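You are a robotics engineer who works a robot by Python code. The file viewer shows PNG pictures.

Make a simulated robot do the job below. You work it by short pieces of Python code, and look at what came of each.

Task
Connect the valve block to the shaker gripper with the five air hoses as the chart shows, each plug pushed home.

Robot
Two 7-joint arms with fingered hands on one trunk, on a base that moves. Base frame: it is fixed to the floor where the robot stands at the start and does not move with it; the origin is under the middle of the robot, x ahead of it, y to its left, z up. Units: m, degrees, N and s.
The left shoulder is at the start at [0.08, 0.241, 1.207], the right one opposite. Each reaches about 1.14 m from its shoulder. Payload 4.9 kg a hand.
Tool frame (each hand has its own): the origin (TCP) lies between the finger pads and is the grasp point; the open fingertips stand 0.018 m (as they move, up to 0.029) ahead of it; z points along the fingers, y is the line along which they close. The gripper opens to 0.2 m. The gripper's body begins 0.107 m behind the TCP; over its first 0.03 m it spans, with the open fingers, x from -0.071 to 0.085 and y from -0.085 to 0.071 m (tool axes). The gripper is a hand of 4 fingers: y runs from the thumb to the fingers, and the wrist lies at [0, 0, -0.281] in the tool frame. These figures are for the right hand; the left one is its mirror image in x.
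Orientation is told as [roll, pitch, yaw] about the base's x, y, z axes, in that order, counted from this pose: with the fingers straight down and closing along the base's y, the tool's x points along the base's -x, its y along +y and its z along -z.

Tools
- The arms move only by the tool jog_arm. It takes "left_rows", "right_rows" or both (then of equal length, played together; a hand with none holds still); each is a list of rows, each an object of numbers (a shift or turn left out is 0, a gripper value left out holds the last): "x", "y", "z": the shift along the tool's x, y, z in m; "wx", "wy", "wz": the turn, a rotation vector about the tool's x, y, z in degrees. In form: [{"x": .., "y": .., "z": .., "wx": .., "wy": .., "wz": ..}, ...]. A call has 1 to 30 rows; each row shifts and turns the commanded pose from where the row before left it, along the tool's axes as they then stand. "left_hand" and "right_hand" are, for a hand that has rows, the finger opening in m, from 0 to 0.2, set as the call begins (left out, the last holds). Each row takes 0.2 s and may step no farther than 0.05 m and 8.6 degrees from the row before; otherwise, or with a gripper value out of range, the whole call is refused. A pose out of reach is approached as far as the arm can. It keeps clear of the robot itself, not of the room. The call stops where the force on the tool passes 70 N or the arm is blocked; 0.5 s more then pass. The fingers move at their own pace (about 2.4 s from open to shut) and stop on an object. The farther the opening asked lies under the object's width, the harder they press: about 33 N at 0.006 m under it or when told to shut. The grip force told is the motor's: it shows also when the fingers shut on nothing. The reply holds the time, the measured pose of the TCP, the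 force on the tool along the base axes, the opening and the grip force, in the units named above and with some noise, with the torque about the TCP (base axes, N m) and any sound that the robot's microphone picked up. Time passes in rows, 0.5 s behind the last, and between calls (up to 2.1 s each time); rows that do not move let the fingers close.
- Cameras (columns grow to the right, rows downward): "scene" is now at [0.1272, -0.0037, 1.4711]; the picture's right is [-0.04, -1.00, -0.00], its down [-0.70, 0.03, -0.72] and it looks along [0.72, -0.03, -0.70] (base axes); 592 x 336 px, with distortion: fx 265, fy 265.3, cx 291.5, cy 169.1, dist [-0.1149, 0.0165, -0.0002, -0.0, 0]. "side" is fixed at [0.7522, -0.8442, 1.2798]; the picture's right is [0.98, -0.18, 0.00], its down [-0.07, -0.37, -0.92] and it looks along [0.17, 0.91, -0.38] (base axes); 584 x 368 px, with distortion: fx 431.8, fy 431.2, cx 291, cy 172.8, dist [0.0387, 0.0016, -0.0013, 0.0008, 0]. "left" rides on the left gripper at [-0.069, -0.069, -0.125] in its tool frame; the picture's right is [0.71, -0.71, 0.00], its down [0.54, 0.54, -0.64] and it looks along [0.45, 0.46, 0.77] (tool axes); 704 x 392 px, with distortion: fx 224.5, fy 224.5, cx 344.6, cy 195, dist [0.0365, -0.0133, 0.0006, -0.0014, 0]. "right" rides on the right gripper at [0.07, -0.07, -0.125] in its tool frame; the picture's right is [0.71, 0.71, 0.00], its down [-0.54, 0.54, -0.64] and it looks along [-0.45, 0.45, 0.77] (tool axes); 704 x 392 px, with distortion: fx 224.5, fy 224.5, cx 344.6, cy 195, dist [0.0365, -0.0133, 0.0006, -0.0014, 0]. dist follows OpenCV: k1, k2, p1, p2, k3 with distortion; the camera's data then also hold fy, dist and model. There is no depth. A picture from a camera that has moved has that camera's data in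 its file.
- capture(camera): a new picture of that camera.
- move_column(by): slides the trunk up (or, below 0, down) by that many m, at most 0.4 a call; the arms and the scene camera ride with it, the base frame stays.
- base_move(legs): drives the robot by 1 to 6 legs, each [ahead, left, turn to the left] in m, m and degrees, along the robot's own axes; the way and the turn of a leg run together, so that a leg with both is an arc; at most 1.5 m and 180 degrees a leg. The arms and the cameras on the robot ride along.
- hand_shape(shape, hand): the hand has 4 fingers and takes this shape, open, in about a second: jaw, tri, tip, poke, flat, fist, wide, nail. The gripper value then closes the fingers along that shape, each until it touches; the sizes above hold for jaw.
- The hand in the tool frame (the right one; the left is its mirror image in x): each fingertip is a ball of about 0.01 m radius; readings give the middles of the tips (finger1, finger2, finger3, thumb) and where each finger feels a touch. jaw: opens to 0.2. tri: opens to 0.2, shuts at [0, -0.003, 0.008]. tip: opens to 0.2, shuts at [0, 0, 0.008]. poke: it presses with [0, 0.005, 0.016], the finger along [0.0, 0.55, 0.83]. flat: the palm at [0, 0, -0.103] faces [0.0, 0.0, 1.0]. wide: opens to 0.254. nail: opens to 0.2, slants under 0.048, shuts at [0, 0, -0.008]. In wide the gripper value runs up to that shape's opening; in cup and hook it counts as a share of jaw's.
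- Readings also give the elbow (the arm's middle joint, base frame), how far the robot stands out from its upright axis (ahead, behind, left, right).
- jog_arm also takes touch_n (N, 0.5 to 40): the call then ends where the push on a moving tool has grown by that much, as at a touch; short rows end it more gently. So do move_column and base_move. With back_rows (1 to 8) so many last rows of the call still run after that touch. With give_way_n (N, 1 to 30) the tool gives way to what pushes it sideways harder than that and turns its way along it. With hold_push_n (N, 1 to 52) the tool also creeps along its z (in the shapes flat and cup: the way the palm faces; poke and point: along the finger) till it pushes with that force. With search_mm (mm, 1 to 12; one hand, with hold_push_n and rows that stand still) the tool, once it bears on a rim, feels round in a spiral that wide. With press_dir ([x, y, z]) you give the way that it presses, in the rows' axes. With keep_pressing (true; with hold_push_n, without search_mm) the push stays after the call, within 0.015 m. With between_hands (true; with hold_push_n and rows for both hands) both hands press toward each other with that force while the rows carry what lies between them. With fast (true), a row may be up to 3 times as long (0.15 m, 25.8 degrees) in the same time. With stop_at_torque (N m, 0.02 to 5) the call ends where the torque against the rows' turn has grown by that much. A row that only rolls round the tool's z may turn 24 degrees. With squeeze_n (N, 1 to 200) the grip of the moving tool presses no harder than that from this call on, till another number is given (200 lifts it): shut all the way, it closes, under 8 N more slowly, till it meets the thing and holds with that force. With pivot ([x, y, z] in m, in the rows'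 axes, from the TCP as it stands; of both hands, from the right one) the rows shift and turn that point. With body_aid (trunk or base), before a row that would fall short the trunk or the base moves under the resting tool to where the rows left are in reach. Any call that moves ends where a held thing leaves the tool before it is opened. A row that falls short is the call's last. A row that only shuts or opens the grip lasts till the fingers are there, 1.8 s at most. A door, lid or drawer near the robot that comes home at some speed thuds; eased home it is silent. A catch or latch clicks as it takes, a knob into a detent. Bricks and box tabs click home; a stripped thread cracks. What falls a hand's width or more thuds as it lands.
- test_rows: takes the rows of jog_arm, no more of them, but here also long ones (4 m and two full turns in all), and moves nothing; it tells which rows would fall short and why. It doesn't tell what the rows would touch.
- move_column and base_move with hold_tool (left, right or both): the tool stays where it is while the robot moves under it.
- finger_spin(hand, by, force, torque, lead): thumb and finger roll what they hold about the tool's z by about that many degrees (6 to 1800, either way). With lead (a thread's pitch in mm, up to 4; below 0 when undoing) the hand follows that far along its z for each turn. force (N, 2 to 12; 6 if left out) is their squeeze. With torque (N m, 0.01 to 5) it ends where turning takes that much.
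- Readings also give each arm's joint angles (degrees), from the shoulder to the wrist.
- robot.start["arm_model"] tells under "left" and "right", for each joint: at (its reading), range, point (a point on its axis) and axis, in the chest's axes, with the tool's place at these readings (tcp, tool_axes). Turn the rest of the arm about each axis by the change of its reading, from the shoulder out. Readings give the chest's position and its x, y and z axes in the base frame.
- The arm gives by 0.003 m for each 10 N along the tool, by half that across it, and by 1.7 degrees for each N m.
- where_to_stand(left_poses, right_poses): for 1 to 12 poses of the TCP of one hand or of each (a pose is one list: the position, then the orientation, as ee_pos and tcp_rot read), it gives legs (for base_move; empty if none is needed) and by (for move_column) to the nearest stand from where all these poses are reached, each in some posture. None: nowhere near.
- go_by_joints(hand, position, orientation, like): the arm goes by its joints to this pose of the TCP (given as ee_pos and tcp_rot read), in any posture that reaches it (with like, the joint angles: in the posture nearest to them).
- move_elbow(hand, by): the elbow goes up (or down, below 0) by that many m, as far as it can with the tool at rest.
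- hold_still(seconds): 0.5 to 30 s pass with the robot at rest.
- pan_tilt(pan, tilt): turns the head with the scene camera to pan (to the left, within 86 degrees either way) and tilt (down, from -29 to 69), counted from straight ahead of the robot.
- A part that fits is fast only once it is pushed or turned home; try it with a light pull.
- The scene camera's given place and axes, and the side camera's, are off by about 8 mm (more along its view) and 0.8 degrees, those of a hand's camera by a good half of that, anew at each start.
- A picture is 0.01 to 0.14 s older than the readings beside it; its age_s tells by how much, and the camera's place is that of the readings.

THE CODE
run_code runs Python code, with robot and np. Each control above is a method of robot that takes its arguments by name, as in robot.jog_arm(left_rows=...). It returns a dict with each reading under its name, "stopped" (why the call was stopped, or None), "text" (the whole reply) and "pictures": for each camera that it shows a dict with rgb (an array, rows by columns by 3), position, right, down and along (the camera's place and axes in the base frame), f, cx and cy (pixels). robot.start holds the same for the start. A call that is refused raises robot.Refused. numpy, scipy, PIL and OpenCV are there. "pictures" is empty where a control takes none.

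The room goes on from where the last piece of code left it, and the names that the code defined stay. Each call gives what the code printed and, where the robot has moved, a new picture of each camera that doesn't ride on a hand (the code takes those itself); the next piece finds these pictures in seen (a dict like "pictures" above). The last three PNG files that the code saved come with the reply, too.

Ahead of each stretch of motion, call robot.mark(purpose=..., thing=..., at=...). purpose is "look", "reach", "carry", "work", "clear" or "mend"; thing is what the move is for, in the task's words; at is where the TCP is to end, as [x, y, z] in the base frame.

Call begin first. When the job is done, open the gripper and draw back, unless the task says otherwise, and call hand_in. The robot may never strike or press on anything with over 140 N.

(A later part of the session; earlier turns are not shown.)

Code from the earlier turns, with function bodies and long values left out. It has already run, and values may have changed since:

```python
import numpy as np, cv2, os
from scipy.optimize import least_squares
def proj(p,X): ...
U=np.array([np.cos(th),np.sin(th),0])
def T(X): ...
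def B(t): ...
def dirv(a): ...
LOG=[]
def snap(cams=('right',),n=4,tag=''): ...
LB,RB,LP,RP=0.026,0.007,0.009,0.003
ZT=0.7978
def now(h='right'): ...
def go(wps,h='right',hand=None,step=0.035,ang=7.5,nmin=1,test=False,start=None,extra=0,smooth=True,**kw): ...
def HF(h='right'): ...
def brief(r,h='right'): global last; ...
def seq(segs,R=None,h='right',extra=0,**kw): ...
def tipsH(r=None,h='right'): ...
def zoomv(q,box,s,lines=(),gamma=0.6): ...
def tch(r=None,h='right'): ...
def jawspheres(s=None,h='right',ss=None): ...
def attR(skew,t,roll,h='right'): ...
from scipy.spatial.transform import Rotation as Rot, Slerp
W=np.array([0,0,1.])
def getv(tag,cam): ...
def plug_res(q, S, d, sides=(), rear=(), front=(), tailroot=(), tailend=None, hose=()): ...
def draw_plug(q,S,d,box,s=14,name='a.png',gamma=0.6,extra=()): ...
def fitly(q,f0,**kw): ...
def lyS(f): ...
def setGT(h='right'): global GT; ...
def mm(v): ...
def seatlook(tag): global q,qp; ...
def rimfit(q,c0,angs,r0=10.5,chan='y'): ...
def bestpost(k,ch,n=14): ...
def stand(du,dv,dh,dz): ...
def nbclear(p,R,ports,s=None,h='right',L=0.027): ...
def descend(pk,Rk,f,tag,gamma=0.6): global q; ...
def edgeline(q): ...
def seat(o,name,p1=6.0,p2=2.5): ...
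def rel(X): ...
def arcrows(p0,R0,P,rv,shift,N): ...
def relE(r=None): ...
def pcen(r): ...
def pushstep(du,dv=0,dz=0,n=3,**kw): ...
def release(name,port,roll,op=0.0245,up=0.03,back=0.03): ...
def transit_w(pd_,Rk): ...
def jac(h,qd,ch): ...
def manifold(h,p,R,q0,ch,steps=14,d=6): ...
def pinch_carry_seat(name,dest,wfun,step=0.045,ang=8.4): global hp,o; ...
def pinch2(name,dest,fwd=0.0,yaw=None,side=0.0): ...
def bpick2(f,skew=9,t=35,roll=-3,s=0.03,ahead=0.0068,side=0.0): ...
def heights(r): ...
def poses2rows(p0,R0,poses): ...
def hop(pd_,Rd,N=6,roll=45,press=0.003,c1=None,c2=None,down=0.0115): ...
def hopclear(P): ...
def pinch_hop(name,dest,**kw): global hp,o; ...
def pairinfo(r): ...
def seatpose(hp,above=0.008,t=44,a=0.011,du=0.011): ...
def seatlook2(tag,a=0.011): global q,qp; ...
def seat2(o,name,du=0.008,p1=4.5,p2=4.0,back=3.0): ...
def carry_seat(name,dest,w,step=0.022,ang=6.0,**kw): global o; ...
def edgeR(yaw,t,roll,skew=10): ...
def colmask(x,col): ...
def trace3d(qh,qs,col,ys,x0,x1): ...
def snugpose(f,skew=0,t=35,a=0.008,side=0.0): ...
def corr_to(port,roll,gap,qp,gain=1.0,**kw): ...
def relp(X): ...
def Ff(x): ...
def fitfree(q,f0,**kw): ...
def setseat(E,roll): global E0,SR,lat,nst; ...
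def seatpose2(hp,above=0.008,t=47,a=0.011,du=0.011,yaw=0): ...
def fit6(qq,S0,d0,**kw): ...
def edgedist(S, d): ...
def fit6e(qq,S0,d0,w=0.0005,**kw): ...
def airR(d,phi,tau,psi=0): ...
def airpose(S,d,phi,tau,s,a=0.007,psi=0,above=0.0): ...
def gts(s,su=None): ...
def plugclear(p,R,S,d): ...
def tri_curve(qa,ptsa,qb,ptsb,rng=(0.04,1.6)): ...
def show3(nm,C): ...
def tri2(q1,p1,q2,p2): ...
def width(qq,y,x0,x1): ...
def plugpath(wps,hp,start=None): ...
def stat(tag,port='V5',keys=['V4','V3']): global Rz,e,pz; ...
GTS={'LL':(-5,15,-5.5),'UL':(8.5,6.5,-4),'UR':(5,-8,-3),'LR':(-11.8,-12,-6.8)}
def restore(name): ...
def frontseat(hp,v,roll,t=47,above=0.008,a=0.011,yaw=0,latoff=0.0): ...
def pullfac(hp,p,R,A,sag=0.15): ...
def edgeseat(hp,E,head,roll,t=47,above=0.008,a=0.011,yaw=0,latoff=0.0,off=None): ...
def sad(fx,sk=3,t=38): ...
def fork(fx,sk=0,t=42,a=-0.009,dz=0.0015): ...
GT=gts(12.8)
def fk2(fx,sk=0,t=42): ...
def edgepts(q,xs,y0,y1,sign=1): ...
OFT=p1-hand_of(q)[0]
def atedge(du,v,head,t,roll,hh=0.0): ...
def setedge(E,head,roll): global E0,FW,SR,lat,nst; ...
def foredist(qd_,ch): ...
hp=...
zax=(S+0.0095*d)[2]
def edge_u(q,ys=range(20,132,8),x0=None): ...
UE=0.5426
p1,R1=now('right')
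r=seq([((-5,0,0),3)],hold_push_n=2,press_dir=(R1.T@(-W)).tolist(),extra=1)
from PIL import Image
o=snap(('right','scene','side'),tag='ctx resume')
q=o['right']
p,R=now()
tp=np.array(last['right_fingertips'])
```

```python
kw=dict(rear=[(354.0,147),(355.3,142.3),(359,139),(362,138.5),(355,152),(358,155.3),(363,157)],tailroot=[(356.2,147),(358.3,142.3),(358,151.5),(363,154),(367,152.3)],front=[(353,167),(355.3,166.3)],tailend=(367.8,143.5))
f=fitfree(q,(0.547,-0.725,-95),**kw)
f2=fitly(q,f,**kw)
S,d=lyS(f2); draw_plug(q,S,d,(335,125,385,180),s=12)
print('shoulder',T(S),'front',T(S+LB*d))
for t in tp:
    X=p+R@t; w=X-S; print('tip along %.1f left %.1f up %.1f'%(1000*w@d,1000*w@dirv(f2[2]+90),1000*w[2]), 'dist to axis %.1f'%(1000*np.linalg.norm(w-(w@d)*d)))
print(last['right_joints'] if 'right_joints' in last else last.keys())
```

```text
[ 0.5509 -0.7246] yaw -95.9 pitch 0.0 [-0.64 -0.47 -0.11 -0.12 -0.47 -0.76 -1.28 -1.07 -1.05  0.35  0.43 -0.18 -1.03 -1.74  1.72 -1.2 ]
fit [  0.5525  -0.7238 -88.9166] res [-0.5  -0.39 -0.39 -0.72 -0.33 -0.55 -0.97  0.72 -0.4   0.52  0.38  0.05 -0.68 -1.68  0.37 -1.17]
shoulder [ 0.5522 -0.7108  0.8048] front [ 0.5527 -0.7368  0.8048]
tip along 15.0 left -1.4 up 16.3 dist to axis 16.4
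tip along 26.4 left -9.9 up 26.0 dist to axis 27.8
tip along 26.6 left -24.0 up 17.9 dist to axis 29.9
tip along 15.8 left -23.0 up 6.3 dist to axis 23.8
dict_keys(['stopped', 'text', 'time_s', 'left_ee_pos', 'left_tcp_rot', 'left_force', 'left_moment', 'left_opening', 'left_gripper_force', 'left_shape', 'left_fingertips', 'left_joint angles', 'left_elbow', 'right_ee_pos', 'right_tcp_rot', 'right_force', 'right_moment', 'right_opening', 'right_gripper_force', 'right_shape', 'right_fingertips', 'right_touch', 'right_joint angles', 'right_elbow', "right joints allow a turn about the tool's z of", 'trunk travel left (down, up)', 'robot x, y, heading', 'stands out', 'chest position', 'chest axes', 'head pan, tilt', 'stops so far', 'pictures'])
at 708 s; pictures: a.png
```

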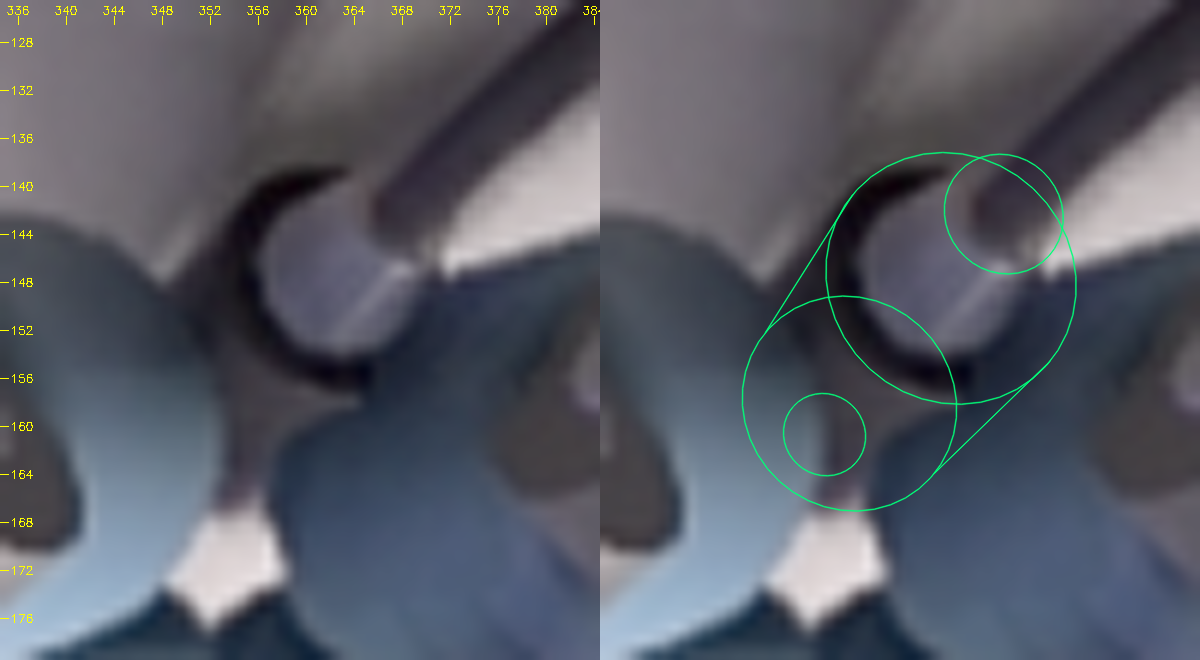

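```python
import linecache,re
ks=sorted([k for k in linecache.cache if re.fullmatch(r'code\d+',k)],key=lambda s:int(s[4:]))
print(ks[-1])
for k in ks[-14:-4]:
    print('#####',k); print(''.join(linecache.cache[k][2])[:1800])
for r in LOG[-14:]:
    tp_=tipsH(r); print(r['time_s'],np.round(T(r['right_ee_pos']),4),np.round(T(r.get('right_mean force',r['right_force'])),1),r['right_opening'],r['right_gripper_force'],'pair %.1f'%np.linalg.norm(tp_[0]-tp_[3]),tch(r))
print(GT,GTS)
```

```text
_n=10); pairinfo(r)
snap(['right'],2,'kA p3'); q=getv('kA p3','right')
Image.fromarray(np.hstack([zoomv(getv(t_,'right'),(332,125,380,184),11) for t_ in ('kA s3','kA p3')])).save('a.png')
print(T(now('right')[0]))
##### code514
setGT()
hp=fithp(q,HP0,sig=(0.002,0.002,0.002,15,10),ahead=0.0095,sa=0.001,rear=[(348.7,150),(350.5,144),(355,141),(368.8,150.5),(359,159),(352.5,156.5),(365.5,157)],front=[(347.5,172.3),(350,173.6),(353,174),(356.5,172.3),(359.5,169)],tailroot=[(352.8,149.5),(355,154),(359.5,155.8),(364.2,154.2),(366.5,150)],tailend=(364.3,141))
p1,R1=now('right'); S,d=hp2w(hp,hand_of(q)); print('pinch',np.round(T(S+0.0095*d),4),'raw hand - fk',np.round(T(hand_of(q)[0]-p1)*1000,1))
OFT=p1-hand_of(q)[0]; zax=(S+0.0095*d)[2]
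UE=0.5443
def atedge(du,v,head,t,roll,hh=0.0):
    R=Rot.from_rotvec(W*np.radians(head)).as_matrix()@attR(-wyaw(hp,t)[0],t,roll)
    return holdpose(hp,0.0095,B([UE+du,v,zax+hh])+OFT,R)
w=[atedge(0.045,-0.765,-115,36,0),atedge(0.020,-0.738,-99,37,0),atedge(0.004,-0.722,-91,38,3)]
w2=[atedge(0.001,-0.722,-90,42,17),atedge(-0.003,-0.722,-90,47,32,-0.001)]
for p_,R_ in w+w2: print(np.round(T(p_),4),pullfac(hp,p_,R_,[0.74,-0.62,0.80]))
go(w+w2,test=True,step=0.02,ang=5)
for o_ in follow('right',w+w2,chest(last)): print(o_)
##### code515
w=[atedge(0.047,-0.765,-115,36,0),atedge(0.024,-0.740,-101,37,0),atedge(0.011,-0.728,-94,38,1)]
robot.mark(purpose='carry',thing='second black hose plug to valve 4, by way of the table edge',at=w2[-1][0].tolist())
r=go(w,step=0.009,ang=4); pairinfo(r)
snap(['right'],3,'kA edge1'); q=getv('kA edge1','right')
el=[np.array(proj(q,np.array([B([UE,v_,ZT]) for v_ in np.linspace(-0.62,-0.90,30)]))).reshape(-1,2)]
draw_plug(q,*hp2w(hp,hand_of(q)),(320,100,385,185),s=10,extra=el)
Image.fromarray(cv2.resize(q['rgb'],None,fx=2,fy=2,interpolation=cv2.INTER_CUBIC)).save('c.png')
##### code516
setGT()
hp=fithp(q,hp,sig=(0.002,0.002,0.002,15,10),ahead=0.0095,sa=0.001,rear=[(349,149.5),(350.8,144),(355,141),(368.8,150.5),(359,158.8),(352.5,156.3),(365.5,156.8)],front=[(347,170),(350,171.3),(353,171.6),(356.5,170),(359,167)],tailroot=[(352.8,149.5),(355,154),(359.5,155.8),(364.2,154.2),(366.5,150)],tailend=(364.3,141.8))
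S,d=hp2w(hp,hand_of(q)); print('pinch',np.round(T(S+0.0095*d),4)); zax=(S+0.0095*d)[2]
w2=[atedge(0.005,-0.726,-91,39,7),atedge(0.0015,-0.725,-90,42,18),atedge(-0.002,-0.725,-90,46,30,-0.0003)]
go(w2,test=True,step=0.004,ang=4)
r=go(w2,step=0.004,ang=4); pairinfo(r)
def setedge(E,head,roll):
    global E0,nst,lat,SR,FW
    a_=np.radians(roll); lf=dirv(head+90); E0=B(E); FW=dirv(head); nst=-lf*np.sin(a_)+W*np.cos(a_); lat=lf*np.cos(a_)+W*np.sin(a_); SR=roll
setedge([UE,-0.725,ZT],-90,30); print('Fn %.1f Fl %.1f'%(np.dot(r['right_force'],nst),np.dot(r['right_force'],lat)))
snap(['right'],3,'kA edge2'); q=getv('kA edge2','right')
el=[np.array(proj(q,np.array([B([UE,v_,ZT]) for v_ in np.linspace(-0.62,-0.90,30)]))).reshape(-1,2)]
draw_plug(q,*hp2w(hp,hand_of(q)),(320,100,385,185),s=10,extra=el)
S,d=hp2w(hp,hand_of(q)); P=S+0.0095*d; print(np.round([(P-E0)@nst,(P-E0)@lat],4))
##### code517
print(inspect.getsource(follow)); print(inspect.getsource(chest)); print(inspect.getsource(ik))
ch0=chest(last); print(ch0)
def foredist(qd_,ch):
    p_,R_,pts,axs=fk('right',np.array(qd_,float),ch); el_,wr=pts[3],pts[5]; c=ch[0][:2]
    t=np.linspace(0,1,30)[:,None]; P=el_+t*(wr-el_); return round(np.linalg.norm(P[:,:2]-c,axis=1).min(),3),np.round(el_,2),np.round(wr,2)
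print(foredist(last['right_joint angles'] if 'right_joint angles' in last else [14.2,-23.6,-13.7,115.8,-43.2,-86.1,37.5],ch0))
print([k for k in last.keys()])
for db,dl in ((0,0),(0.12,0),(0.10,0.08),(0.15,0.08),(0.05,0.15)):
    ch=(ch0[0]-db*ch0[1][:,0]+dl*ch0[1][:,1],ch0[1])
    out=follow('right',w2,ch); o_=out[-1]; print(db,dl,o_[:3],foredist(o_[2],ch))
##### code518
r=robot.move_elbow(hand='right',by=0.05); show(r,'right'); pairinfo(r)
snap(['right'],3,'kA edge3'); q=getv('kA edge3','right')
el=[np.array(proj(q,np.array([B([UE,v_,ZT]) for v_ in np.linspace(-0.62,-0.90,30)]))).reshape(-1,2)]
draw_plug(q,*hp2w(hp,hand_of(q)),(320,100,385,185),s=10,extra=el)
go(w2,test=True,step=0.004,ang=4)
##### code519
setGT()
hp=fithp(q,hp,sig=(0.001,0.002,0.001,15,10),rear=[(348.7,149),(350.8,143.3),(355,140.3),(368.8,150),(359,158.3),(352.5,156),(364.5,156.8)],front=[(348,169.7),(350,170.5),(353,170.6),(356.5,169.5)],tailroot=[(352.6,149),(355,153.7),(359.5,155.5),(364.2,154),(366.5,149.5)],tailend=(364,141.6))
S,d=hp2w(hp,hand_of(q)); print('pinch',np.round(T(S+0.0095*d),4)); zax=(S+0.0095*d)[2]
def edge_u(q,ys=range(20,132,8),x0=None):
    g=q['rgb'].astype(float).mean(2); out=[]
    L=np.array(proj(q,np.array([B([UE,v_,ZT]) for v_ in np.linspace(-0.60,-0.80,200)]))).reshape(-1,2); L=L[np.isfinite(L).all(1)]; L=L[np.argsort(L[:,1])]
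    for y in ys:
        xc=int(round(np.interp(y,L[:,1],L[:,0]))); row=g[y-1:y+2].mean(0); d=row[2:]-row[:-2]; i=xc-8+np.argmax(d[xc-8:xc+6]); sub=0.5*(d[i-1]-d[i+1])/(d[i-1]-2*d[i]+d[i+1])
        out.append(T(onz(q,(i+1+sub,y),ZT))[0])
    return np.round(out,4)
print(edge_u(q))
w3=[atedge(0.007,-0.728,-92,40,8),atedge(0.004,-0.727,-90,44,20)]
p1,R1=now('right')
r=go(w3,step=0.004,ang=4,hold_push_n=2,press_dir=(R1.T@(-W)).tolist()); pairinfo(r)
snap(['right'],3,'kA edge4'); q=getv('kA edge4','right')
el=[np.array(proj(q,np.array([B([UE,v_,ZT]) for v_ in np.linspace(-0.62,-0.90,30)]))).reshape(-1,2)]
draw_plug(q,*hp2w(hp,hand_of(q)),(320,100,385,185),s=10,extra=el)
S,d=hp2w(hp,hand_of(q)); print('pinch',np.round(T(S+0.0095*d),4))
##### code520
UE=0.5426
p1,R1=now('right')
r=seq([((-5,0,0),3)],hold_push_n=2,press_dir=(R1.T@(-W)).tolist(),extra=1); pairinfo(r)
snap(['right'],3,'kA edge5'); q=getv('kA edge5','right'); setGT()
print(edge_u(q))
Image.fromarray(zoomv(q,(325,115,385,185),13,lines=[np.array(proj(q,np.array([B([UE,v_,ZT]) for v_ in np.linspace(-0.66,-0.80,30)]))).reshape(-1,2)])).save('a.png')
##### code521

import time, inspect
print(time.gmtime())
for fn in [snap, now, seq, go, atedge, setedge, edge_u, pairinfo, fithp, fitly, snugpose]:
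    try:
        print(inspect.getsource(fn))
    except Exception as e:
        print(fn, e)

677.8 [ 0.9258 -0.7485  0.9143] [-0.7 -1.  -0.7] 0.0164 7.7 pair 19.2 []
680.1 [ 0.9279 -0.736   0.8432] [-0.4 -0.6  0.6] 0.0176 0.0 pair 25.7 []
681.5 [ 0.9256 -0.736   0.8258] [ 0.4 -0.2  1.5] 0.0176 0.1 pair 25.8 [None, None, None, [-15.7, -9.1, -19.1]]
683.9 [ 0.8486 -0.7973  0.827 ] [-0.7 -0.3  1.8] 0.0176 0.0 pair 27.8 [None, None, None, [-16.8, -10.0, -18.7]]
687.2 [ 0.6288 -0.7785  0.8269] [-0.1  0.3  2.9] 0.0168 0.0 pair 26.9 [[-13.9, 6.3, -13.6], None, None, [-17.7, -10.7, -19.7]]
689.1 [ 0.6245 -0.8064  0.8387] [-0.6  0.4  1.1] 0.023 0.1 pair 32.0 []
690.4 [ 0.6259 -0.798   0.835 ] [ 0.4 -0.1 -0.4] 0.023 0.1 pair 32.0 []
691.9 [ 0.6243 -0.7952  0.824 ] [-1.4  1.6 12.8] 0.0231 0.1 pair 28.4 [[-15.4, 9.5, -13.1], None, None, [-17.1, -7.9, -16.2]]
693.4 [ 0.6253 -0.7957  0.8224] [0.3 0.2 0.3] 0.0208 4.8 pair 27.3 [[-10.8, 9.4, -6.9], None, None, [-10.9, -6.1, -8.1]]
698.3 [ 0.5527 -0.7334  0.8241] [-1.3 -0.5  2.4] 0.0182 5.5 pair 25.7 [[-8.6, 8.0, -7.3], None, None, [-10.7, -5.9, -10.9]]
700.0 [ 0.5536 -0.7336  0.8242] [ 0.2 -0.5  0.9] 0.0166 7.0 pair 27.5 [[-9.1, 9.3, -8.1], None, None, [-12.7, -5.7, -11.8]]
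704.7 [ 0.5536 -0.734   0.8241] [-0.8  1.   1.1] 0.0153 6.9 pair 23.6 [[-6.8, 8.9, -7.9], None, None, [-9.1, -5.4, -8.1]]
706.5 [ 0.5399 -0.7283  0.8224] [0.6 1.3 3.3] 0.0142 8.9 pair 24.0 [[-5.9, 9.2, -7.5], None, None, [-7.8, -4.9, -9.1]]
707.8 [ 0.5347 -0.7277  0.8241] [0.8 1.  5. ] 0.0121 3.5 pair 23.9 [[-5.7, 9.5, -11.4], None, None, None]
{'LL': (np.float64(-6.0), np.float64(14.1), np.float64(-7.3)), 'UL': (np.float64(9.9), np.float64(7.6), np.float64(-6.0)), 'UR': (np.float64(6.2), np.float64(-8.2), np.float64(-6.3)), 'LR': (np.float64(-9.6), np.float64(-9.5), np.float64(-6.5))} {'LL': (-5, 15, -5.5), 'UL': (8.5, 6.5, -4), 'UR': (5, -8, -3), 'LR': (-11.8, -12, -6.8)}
at 708 s; pictures: none, as the robot has not moved
```

```python
def straddle(f,a,hM,roll,t,s,skew=4,side=0.0):
    # open lower tips' midpoint at 'a' along the plug, hM above the axis along the rolled normal
    S,d=lyS(f); lf=dirv(f[2]+90); a_=np.radians(roll); n_=-lf*np.sin(a_)+W*np.cos(a_); l_=lf*np.cos(a_)+W*np.sin(a_)
    R=Rot.from_rotvec(W*np.radians(f[2])).as_matrix()@attR(skew,t,roll); rho=s/2+0.0093+0.0018
    return S+a*d+hM*n_+side*l_-R@HF('right')@np.array([-rho/np.sqrt(2),0,-0.0078]),R
f=(0.5517,-0.7242,-91)
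wH=straddle(f,0.007,0.019,20,45,0.024)
p1,R1=now('right'); print(T(p1),T(wH[0]),np.degrees(T(Rot.from_matrix(wH[1]@R1.T).as_rotvec())))
go([(p1+0.007*W,R1),wH],test=True)
```

```text
[ 0.5347 -0.7276  0.8251] [ 0.5398 -0.724   0.8388] [ 1.1364  0.1631 -7.5775]
2 every row is in reach
right fingertips at the last pose, as now bent (base frame): [[0.834, -0.372, 0.833], [0.83, -0.385, 0.842], [0.818, -0.391, 0.835], [0.814, -0.381, 0.822]]
at 708 s; pictures: scene, side
```

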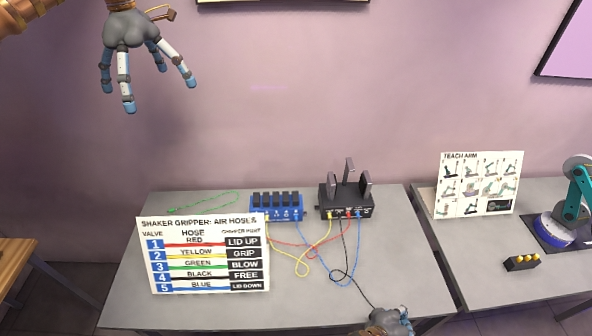

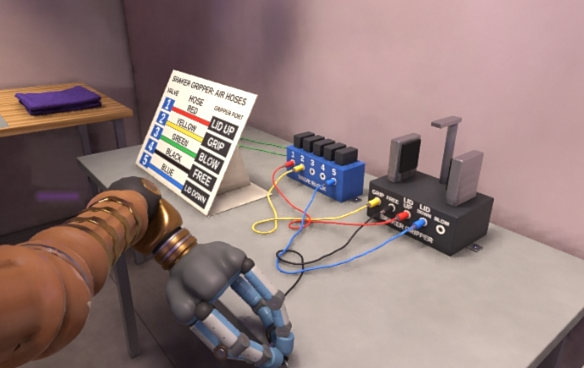

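```python
robot.mark(purpose='mend',thing='second black hose plug, gripped anew at the table edge',at=wH[0].tolist())
r=seq([((0,0,8),2)])
r=go([wH],hand=0.024,step=0.005,ang=4); pairinfo(r)
snap(['right'],4,'kA e6'); q=getv('kA e6','right'); setGT()
print(edge_u(q))
draw_plug(q,*lyS(f),(328,112,384,176),s=12,extra=[np.array(proj(q,np.array([B([UE,v_,ZT]) for v_ in np.linspace(-0.66,-0.80,30)]))).reshape(-1,2)])
```

```text
t 708.7 T [ 0.5356 -0.7297  0.832 ] [49.0, -14.5, -111.0] F [ 0.4 -1.   0.3] M [0.   0.02 0.  ] open 0.0123 grip 1.2 stop None heard None
   touch [[11.7, -4.1, 19.5], None, None, None] tips [[14.1, 0.5, 6.5], [-0.9, 13.6, 7.3], [-13.2, -0.1, 7.5], [-0.8, -14.8, 7.3]]
   > stops so far: 1
t 709.9 stop None | T [ 0.5408 -0.7222  0.8368] rpy [48.5, -14.3, -118.3] F [ 0.4 -0.3 -0.1] M [-0.01 -0.    0.02] open 0.0232 grip 0.0 q [-73.5, -36.5, 25.3, 116.4, -29.2, -107.3, 97.1] elb [ 0.19 -0.83  1.11] {"right joints allow a turn about the tool's z of": [90.0, -290.0], 'stops so far': 1}
 settled [ 0.54   -0.7229  0.8393] err [0.3 1.1 0.4] [-0.44  0.11 -0.07]
[[-14.6, 14.3, -7.6], [15.4, 15.1, -7.4], [15.8, -15.8, -8.3], [-14.4, -14.6, -7.7]] [] pair 28.9
[0.5467 0.5449 0.5448 0.5449 0.5448 0.5448 0.5449 0.5449 0.5449 0.5448 0.5448 0.5449 0.5447 0.5452]
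at 710 s; pictures: scene, side, a.png
```

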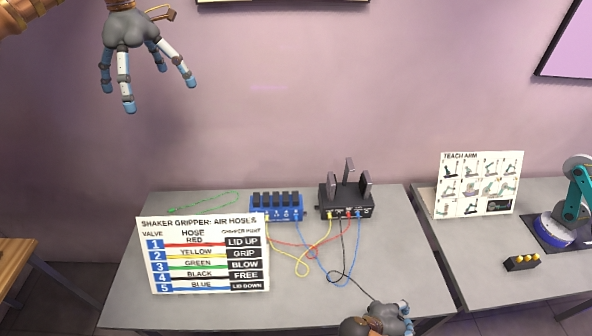

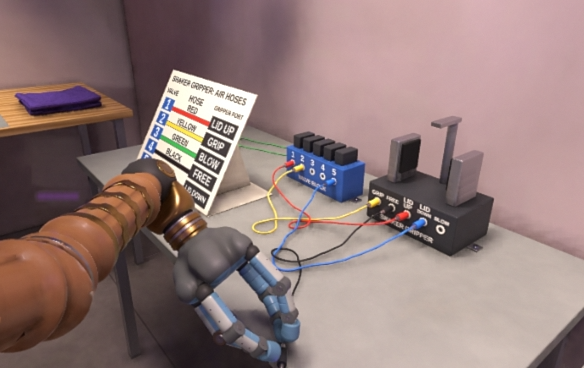

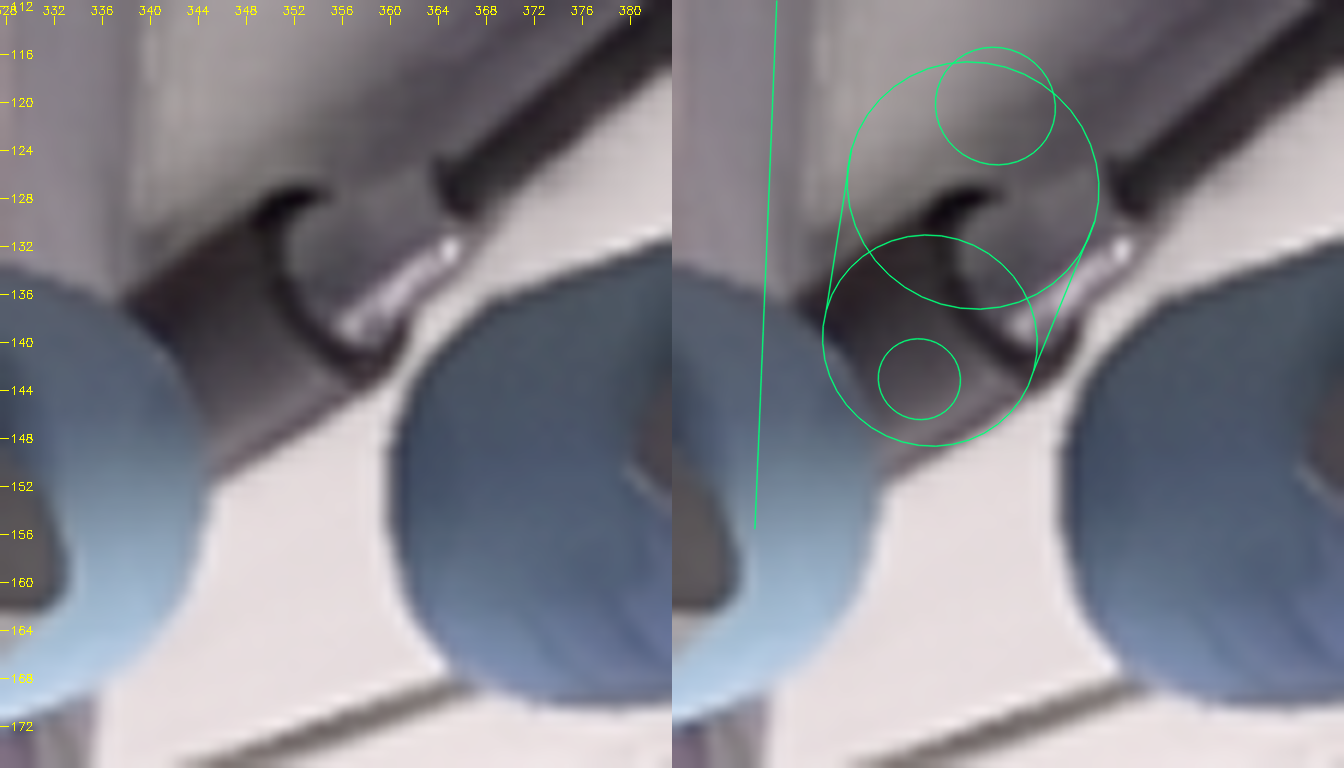

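```python
kw=dict(rear=[(348.7,131.5),(349.8,136.5),(353,141),(357.5,143.3),(360.5,141.8),(351,127.6)],sides=[(339,135.6),(345,131.5),(347,150),(353,146.3)],tailroot=[(351,133),(352.7,137.5),(356,140.3),(358.5,140.7)],tailend=(366,127))
f=fitfree(q,(0.547,-0.735,-115),**kw)
f=fitly(q,f,**kw)
S,d=lyS(f); UE=0.5449
draw_plug(q,S,d,(328,112,384,176),s=12,extra=[np.array(proj(q,np.array([B([UE,v_,ZT]) for v_ in np.linspace(-0.66,-0.80,30)]))).reshape(-1,2)])
print('shoulder',T(S),'front',T(S+LB*d))
Image.fromarray(cv2.resize(q['rgb'],None,fx=2,fy=2,interpolation=cv2.INTER_CUBIC)).save('c.png')
```

```text
[ 0.5464 -0.7391] yaw -136.1 pitch 2.0 [-0.66 -0.8  -1.09 -1.   -0.23  0.24  0.23 -0.19  0.01 -0.64 -0.11  0.18 -0.05  0.18 -0.13  0.73]
fit [   0.5474   -0.7396 -131.9712] res [-0.67 -0.78 -0.95 -0.94 -0.15  0.12  0.11 -0.12 -0.33 -0.84  0.03  0.2   0.04  0.18 -0.11  0.92]
shoulder [ 0.5561 -0.7299  0.8048] front [ 0.5387 -0.7492  0.8048]
at 710 s; pictures: a.png, c.png
```

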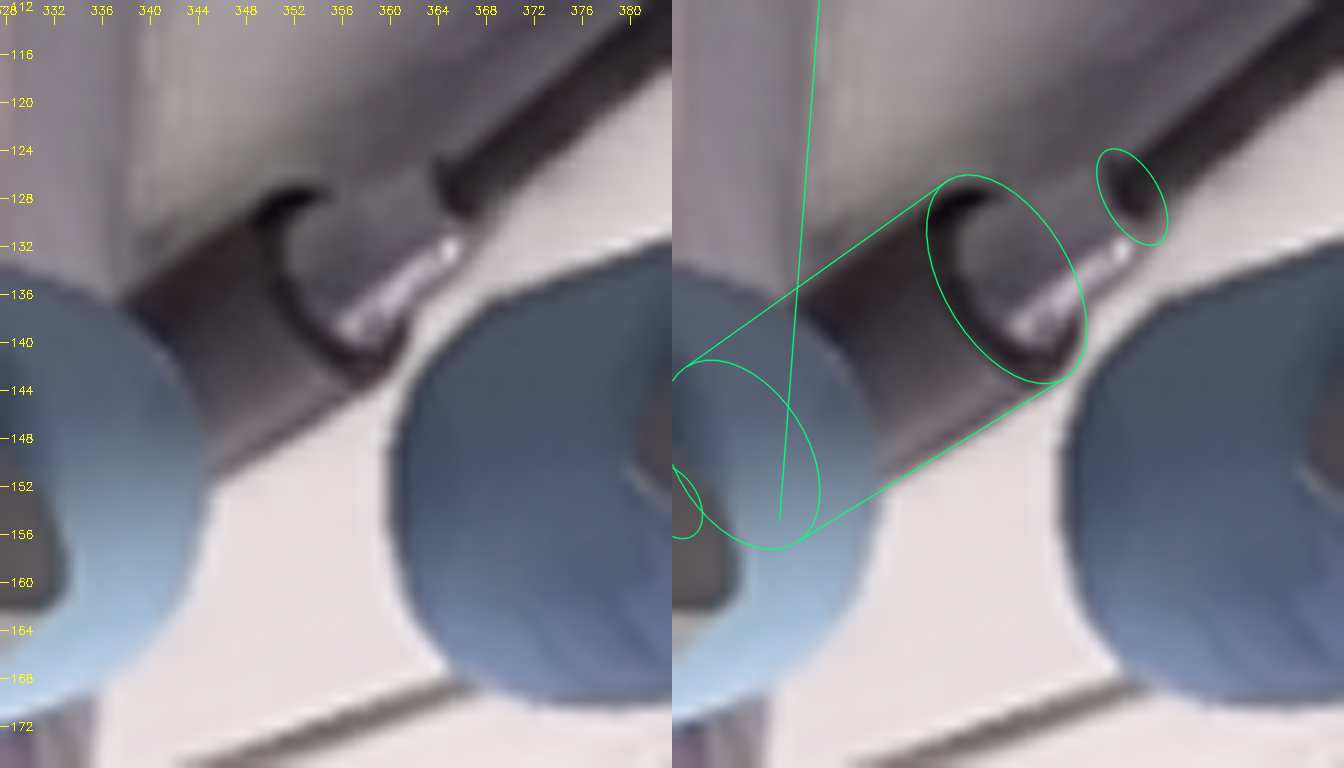

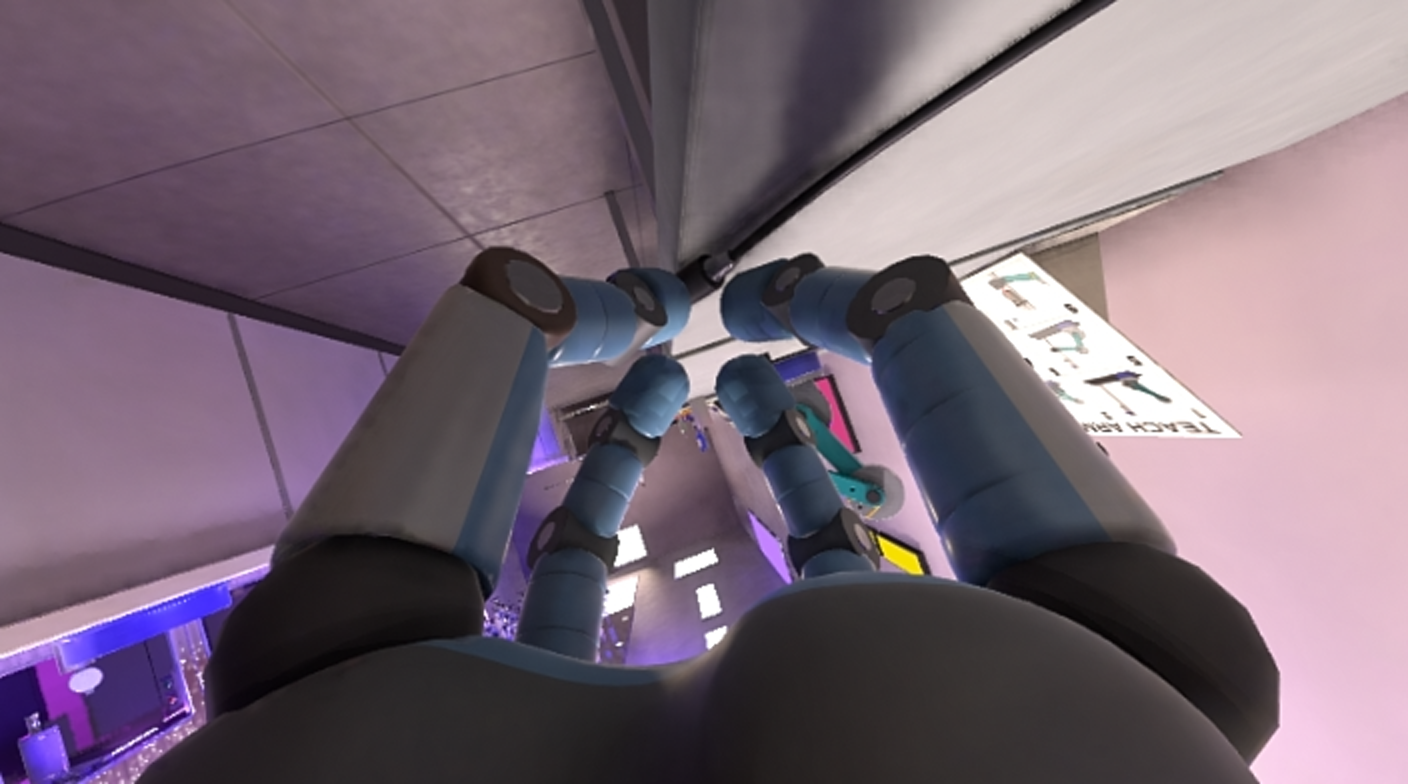

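```python
o=snap(['side'],8,'kA e6s'); qs=o['side']
qs=getv('kA e6s','side')
Sx=S-B([0.003,0.004,0])
draw_plug(qs,Sx,d,(262,328,310,368),s=14,name='b.png',extra=[np.array(proj(qs,np.array([B([UE-0.003,v_,ZT]) for v_ in np.linspace(-0.66,-0.80,30)]))).reshape(-1,2)]+[np.array(proj(qs,np.array([now()[0]+now()[1]@np.array(t_)-B([0.003,0.004,0])+0.001*dirv(a_) for a_ in range(0,361,60)]))).reshape(-1,2) for t_ in last['right_fingertips']])
```

```text
at 710 s; pictures: b.png
```

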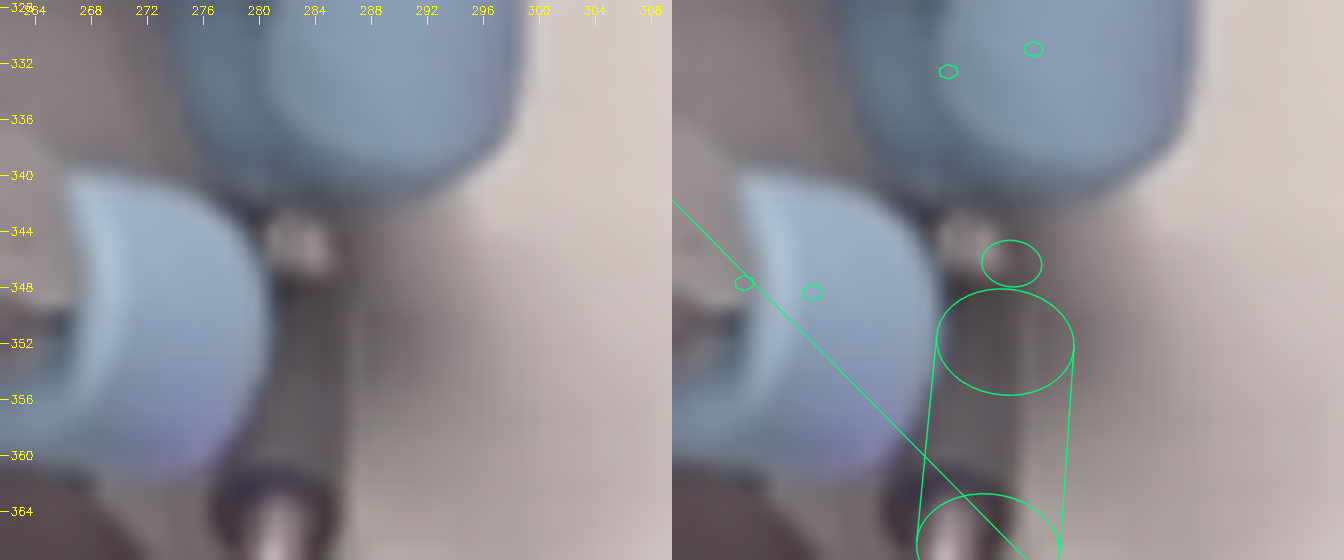

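```python
def straddle2(P,head,hM,roll,t,s,side=0.0):
    lf=dirv(head+90); a_=np.radians(roll); n_=-lf*np.sin(a_)+W*np.cos(a_); l_=lf*np.cos(a_)+W*np.sin(a_)
    R=Rot.from_rotvec(W*np.radians(head)).as_matrix()@attR(0,t,roll); rho=s/2+0.0087
    return P+hM*n_+side*l_-R@HF('right')@np.array([-rho/np.sqrt(2),0,-0.0078]),R
Pk=B([0.5555,-0.7245,ZT+RB])+0.009*dirv(-133); print(T(Pk))
w=[straddle2(Pk,-99,0.017,20,45,0.024),straddle2(Pk,-100,0.008,20,45,0.024)]
p1,R1=now('right')
for p_,R_ in [(p1,R1)]+w:
    print(np.round(T(p_),4),np.round(T(np.array(last['right_fingertips'])@R_.T+p_)[[0,3]],4).tolist(), 'cam',np.round(T(p_+R_@np.array([0.07,-0.07,-0.125])),3))
    Ssp,Nn=jawspheres(0.024,'right'); Pp=T(Ssp[:,:3]@R_.T+p_); dd=np.hypot(np.maximum(UE-Pp[:,0],0),np.maximum(Pp[:,2]-ZT,0))-Ssp[:,3]
    ii=np.argsort(dd)[:5]; print([(Nn[i],round(dd[i]*1000,1)) for i in ii])
```

```text
[ 0.5494 -0.7311  0.8048]
[ 0.54   -0.7229  0.8393] [[0.5586, -0.7174, 0.8292], [0.5315, -0.7191, 0.8195]] cam [ 0.526 -0.564  0.852]
[('LR2', np.float64(13.1)), ('LR2', np.float64(15.0)), ('LR2', np.float64(17.0)), ('LL2', np.float64(17.7)), ('LL2', np.float64(19.0))]
[ 0.5375 -0.7341  0.8357] [[0.5568, -0.7322, 0.8258], [0.53, -0.7281, 0.816]] cam [ 0.556 -0.577  0.853]
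[('LR2', np.float64(11.6)), ('LR2', np.float64(13.1)), ('LR2', np.float64(14.5)), ('LL2', np.float64(14.5)), ('LR2', np.float64(15.9))]
[ 0.5405 -0.7344  0.8272] [[0.5598, -0.7328, 0.8174], [0.5331, -0.7283, 0.8075]] cam [ 0.562 -0.577  0.845]
[('LL2', np.float64(6.1)), ('LR2', np.float64(6.7)), ('LL2', np.float64(7.5)), ('LR2', np.float64(8.2)), ('LL2', np.float64(8.9))]
at 710 s; pictures: none, as the robot has not moved
```

```python
robot.mark(purpose='mend',thing='second black hose plug, gripped anew at the table edge',at=w[-1][0].tolist())
r=go(w,step=0.004,ang=4,touch_n=8); pairinfo(r)
snap(['right','side'],4,'kA e7'); q=getv('kA e7','right'); qs=getv('kA e7','side'); setGT()
print(edge_u(q))
Image.fromarray(np.hstack([zoomv(q,(328,120,384,184),11),zoomv(qs,(258,324,302,368),16)])).save('a.png')
```

```text
t 711.8 stop None | T [ 0.5404 -0.7336  0.8269] rpy [46.8, -13.1, -130.6] F [-0.1 -0.8  3.2] M [ 0.03 -0.03 -0.03] open 0.0232 grip 0.1 q [-69.5, -31.2, 29.8, 112.4, -26.8, -110.2, 99.6] elb [ 0.2  -0.79  1.09] {'right_touch': [[0.0199, -0.0057, 0.0098], None, None, None], "right joints allow a turn about the tool's z of": [90.0, -290.0], 'stops so far': 1}
 settled [ 0.54   -0.7337  0.8265] err [-0.5  0.7 -0.8] [0.1  0.12 0.11]
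[[-13.1, 16.2, -8.0], [15.4, 15.1, -7.4], [15.8, -15.8, -8.3], [-14.4, -14.6, -7.7]] [[-18.1, 10.0, -9.8], None, None, None] pair 30.8
[0.544  0.5453 0.5453 0.5453 0.5462 0.5462 0.5453 0.5453 0.5463 0.5454 0.5454 0.5456 0.5461 0.5458]
at 712 s; pictures: scene, side, a.png
```

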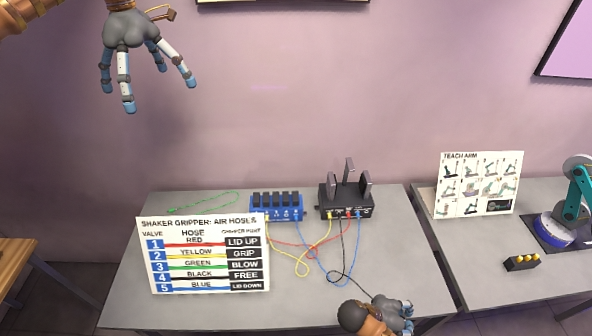

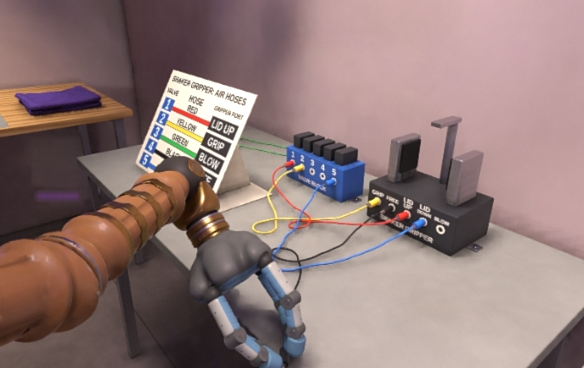

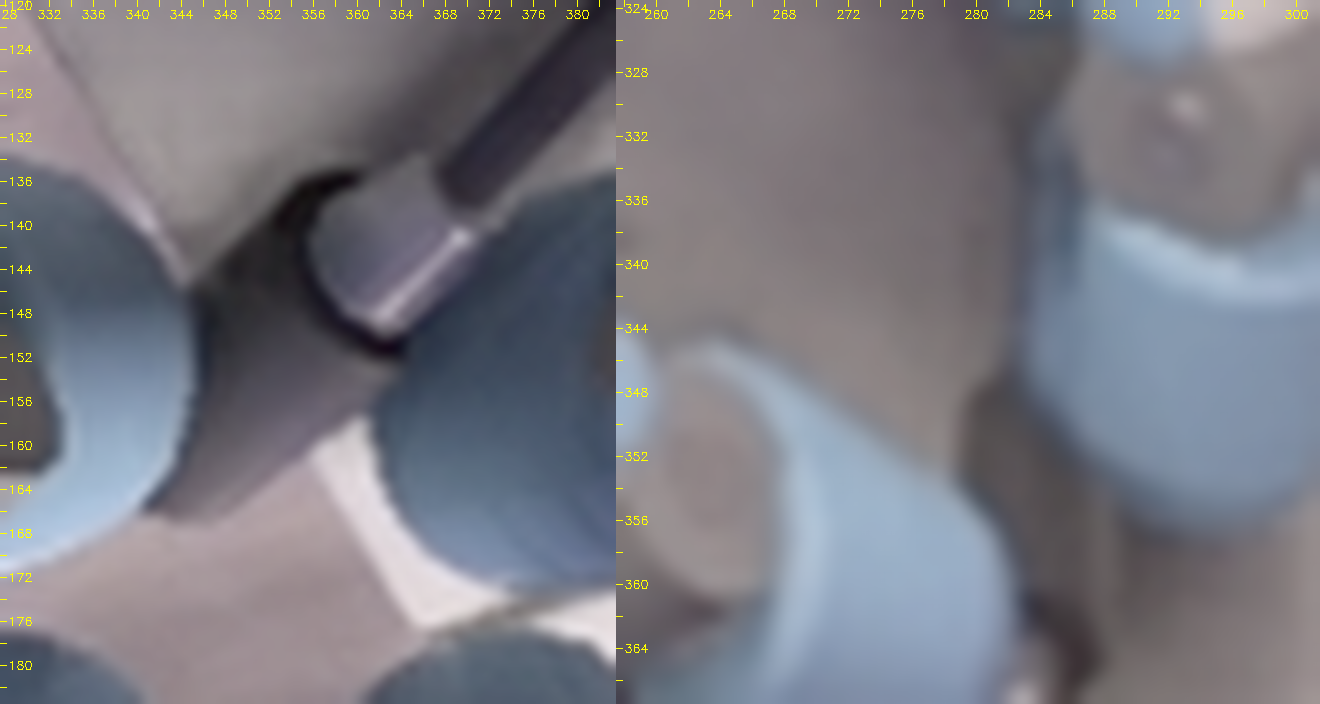

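```python
kw=dict(rear=[(353.5,141),(354.8,146),(358.5,150.5),(363,152.6),(356,135.8),(359,135)],sides=[(345,145.5),(350,140.8),(351,163),(357,158.5)],tailroot=[(355.6,142),(357.5,146.5),(361,149.3),(363,150)],front=[(342,166.3),(345,167),(348,165.6)],tailend=(369.3,135.8))
def fitz(q,f0,**kw):
    def F(x):
        d=dirv(x[2]*1000)*np.cos(x[4]*20)+W*np.sin(x[4]*20); return np.r_[plug_res(q,B([x[0],x[1],x[3]]),d,**kw),(x[3]-ZT-RB)/0.004,x[4]*20/0.1]
    o_=least_squares(F,[f0[0],f0[1],f0[2]/1000,ZT+RB,0.0],x_scale=0.001); x=o_.x
    print('S',np.round([x[0],x[1],x[3]],4),'yaw %.1f pitch %.1f'%(x[2]*1000,np.degrees(x[4]*20)),np.round(o_.fun,2)); return B([x[0],x[1],x[3]]),dirv(x[2]*1000)*np.cos(x[4]*20)+W*np.sin(x[4]*20)
S,d=fitz(q,(0.556,-0.727,-128),**kw)
f=fitly(q,(0.549,-0.737,-128),**kw); S2,d2=lyS(f); print(T(S2))
p1,R1=now('right'); tcw=p1+R1@np.array(last['right_touch'][0]); print('touch',T(tcw))
for S_,d_ in ((S,d),(S2,d2)):
    w_=tcw-S_; print('touch along %.1f radial %.1f'%(1000*w_@d_,1000*np.linalg.norm(w_-(w_@d_)*d_)))
    for t_ in last['right_fingertips']:
        w_=p1+R1@np.array(t_)-S_; print('  tip along %.1f left %.1f up %.1f'%(1000*w_@d_,1000*w_@np.cross(W,d_),1000*w_[2]))
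draw_plug(q,S2,d2,(328,120,384,184),s=11)
draw_plug(qs,S2-B([0.003,0.004,0]),d2,(262,328,310,368),s=14,name='b.png',extra=[np.array(proj(qs,np.array([p1+R1@np.array(t_)-B([0.003,0.004,0])+0.001*dirv(a_) for a_ in range(0,361,60)]))).reshape(-1,2) for t_ in last['right_fingertips']])
```

```text
S [ 0.5558 -0.7376  0.8011] yaw -134.7 pitch 2.2 [-0.34 -0.26 -0.47 -0.4  -0.54 -0.39 -0.17  0.15 -0.08  0.47  0.11  0.29  0.04  0.1   0.07  0.12  0.41  0.8   0.28 -0.92  0.39]
fit [   0.5478   -0.7347 -130.91  ] res [-0.85 -0.71 -1.17 -1.25 -0.68 -0.71 -0.7  -0.59 -0.73 -0.74 -0.03  0.05 -0.51  0.24  0.03 -0.16 -0.07  1.9   0.09]
[ 0.5563 -0.7248  0.8048]
touch [ 0.5569 -0.7307  0.8113]
touch along -5.3 radial 11.2
  tip along -5.5 left 0.6 up 16.8
  tip along 16.0 left 5.3 up 35.8
  tip along 32.9 left -18.0 up 25.0
  tip along 9.5 left -23.6 up 5.7
touch along 4.0 radial 7.8
  tip along 3.8 left 9.0 up 13.2
  tip along 24.9 left 12.4 up 32.1
  tip along 40.6 left -12.0 up 21.3
  tip along 17.6 left -16.2 up 2.0
at 712 s; pictures: a.png, b.png
```

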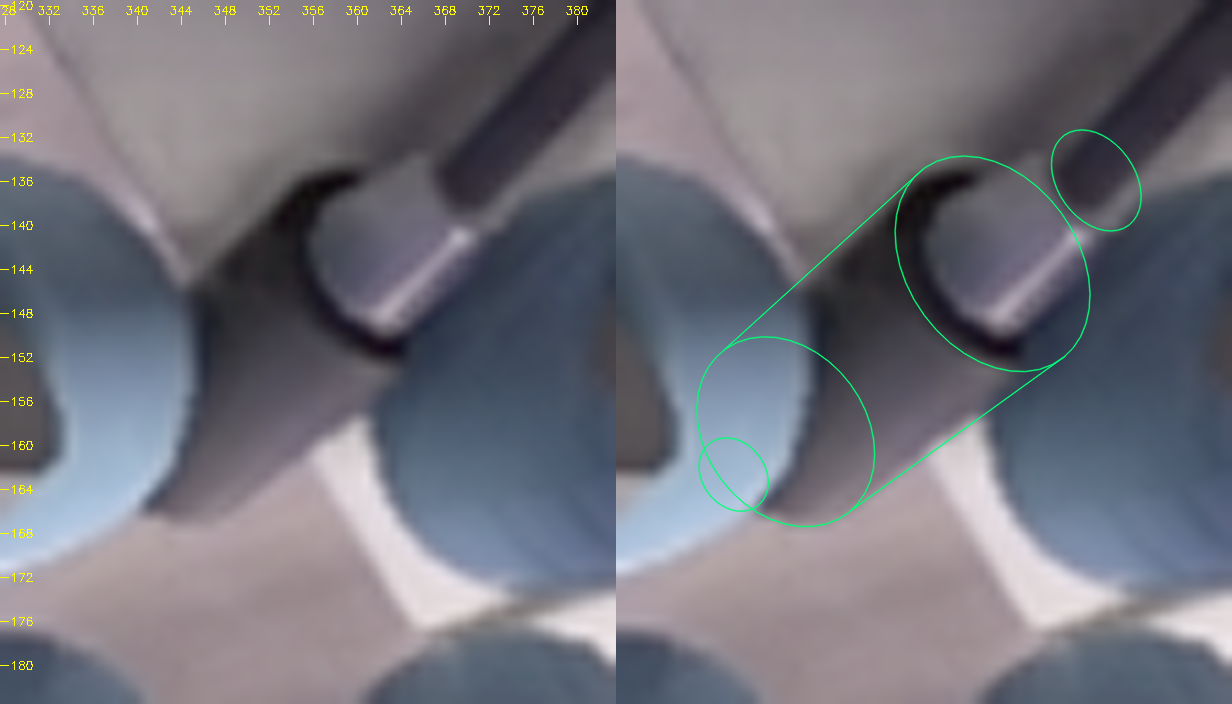

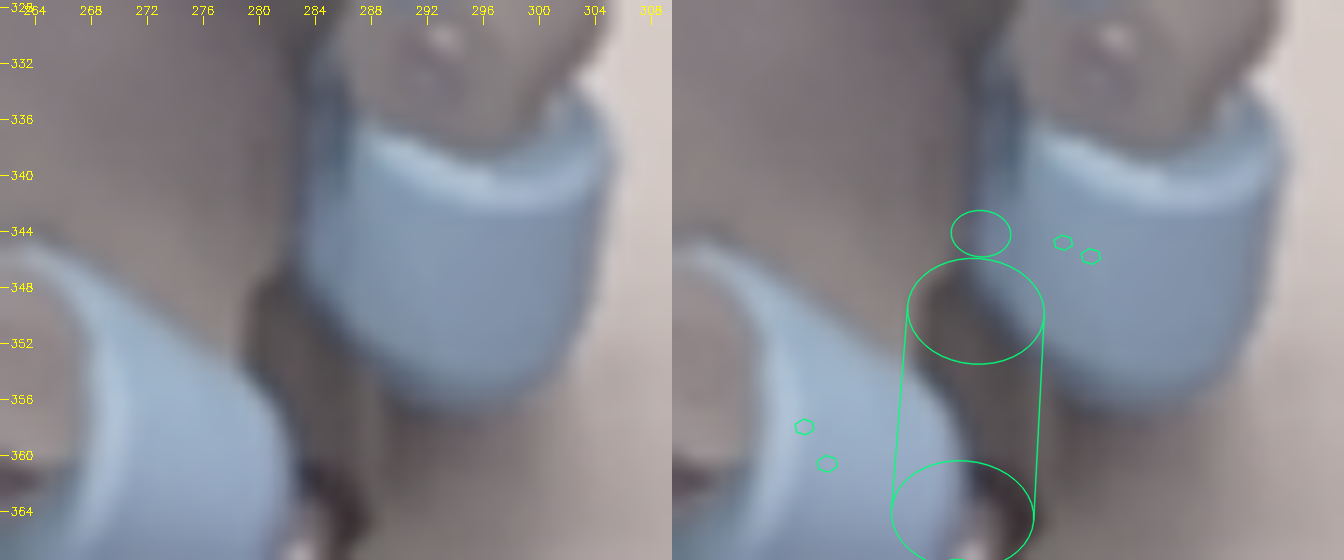

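```python
def tabclear(p_,R_,s=None,n=5):
    Ssp,Nn=jawspheres(s,'right'); Pp=T(Ssp[:,:3]@R_.T+p_); dd=np.hypot(np.maximum(UE-Pp[:,0],0),np.maximum(Pp[:,2]-ZT,0))-Ssp[:,3]
    out={}
    for i in np.argsort(dd):
        out.setdefault(Nn[i],round(float(dd[i])*1000,1))
    return list(out.items())[:n]
UE=0.5453
Pk=B([0.5500,-0.7300,ZT+RB])
w=[straddle2(Pk+0.001*U,-102,0.007,21,45,0.028),straddle2(Pk,-102,0.001,24,46,0.028)]
for p_,R_ in w: print(np.round(T(p_),4),np.round(T(np.array([[0.0227,0,0.0078],[0,-0.0227,0.0078]])@R_.T+p_),4).tolist(),tabclear(p_,R_,0.028*0.9))
print(T(p1))
r=go(w,hand=0.028,step=0.002,ang=2,touch_n=8); pairinfo(r)
snap(['right','side'],4,'kA e8'); q=getv('kA e8','right'); qs=getv('kA e8','side'); setGT()
print(edge_u(q))
Image.fromarray(np.hstack([zoomv(q,(328,126,384,190),11),zoomv(qs,(258,324,302,368),16)])).save('a.png')
```

```text
[ 0.5414 -0.7339  0.8271] [[0.5632, -0.7326, 0.8171], [0.5339, -0.7264, 0.8056]] [('LR2', 5.8), ('LL2', 6.1), ('LR1', 12.2), ('LL1', 13.5), ('LR0', 24.4)]
[ 0.5417 -0.7339  0.8212] [[0.5639, -0.733, 0.8122], [0.5353, -0.7269, 0.7992]] [('LL2', 1.7), ('LR2', 4.0), ('LL1', 9.2), ('LR1', 10.2), ('cam', 18.8)]
[ 0.54   -0.7337  0.8265]
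t 713.5 stop None | T [ 0.5428 -0.7332  0.8198] rpy [49.8, -10.0, -133.6] F [-2.5  0.3  2. ] M [-0.01  0.07  0.02] open 0.0284 grip 0.1 q [-69.7, -30.3, 29.0, 110.1, -29.3, -109.8, 104.7] elb [ 0.2  -0.79  1.09] {'right_touch': [[0.021, -0.0048, 0.018], None, None, [0.0075, -0.021, 0.0088]], "right joints allow a turn about the tool's z of": [80.0, -290.0], 'stops so far': 1}
 settled [ 0.5426 -0.7333  0.8202] err [ 0.9  0.6 -1. ] [ 0.23 -0.21  0.01]
[[-16.5, 17.5, -7.8], [17.0, 16.8, -8.5], [16.6, -17.3, -8.6], [-16.5, -17.4, -7.1]] [[-18.2, 11.5, -18.0], None, None, [-20.2, -9.5, -8.8]] pair 34.9
[0.545  0.545  0.545  0.545  0.5449 0.5462 0.5441 0.5443 0.5464 0.5446 0.5435 0.547  0.5448 0.5438]
at 714 s; pictures: scene, side, a.png
```

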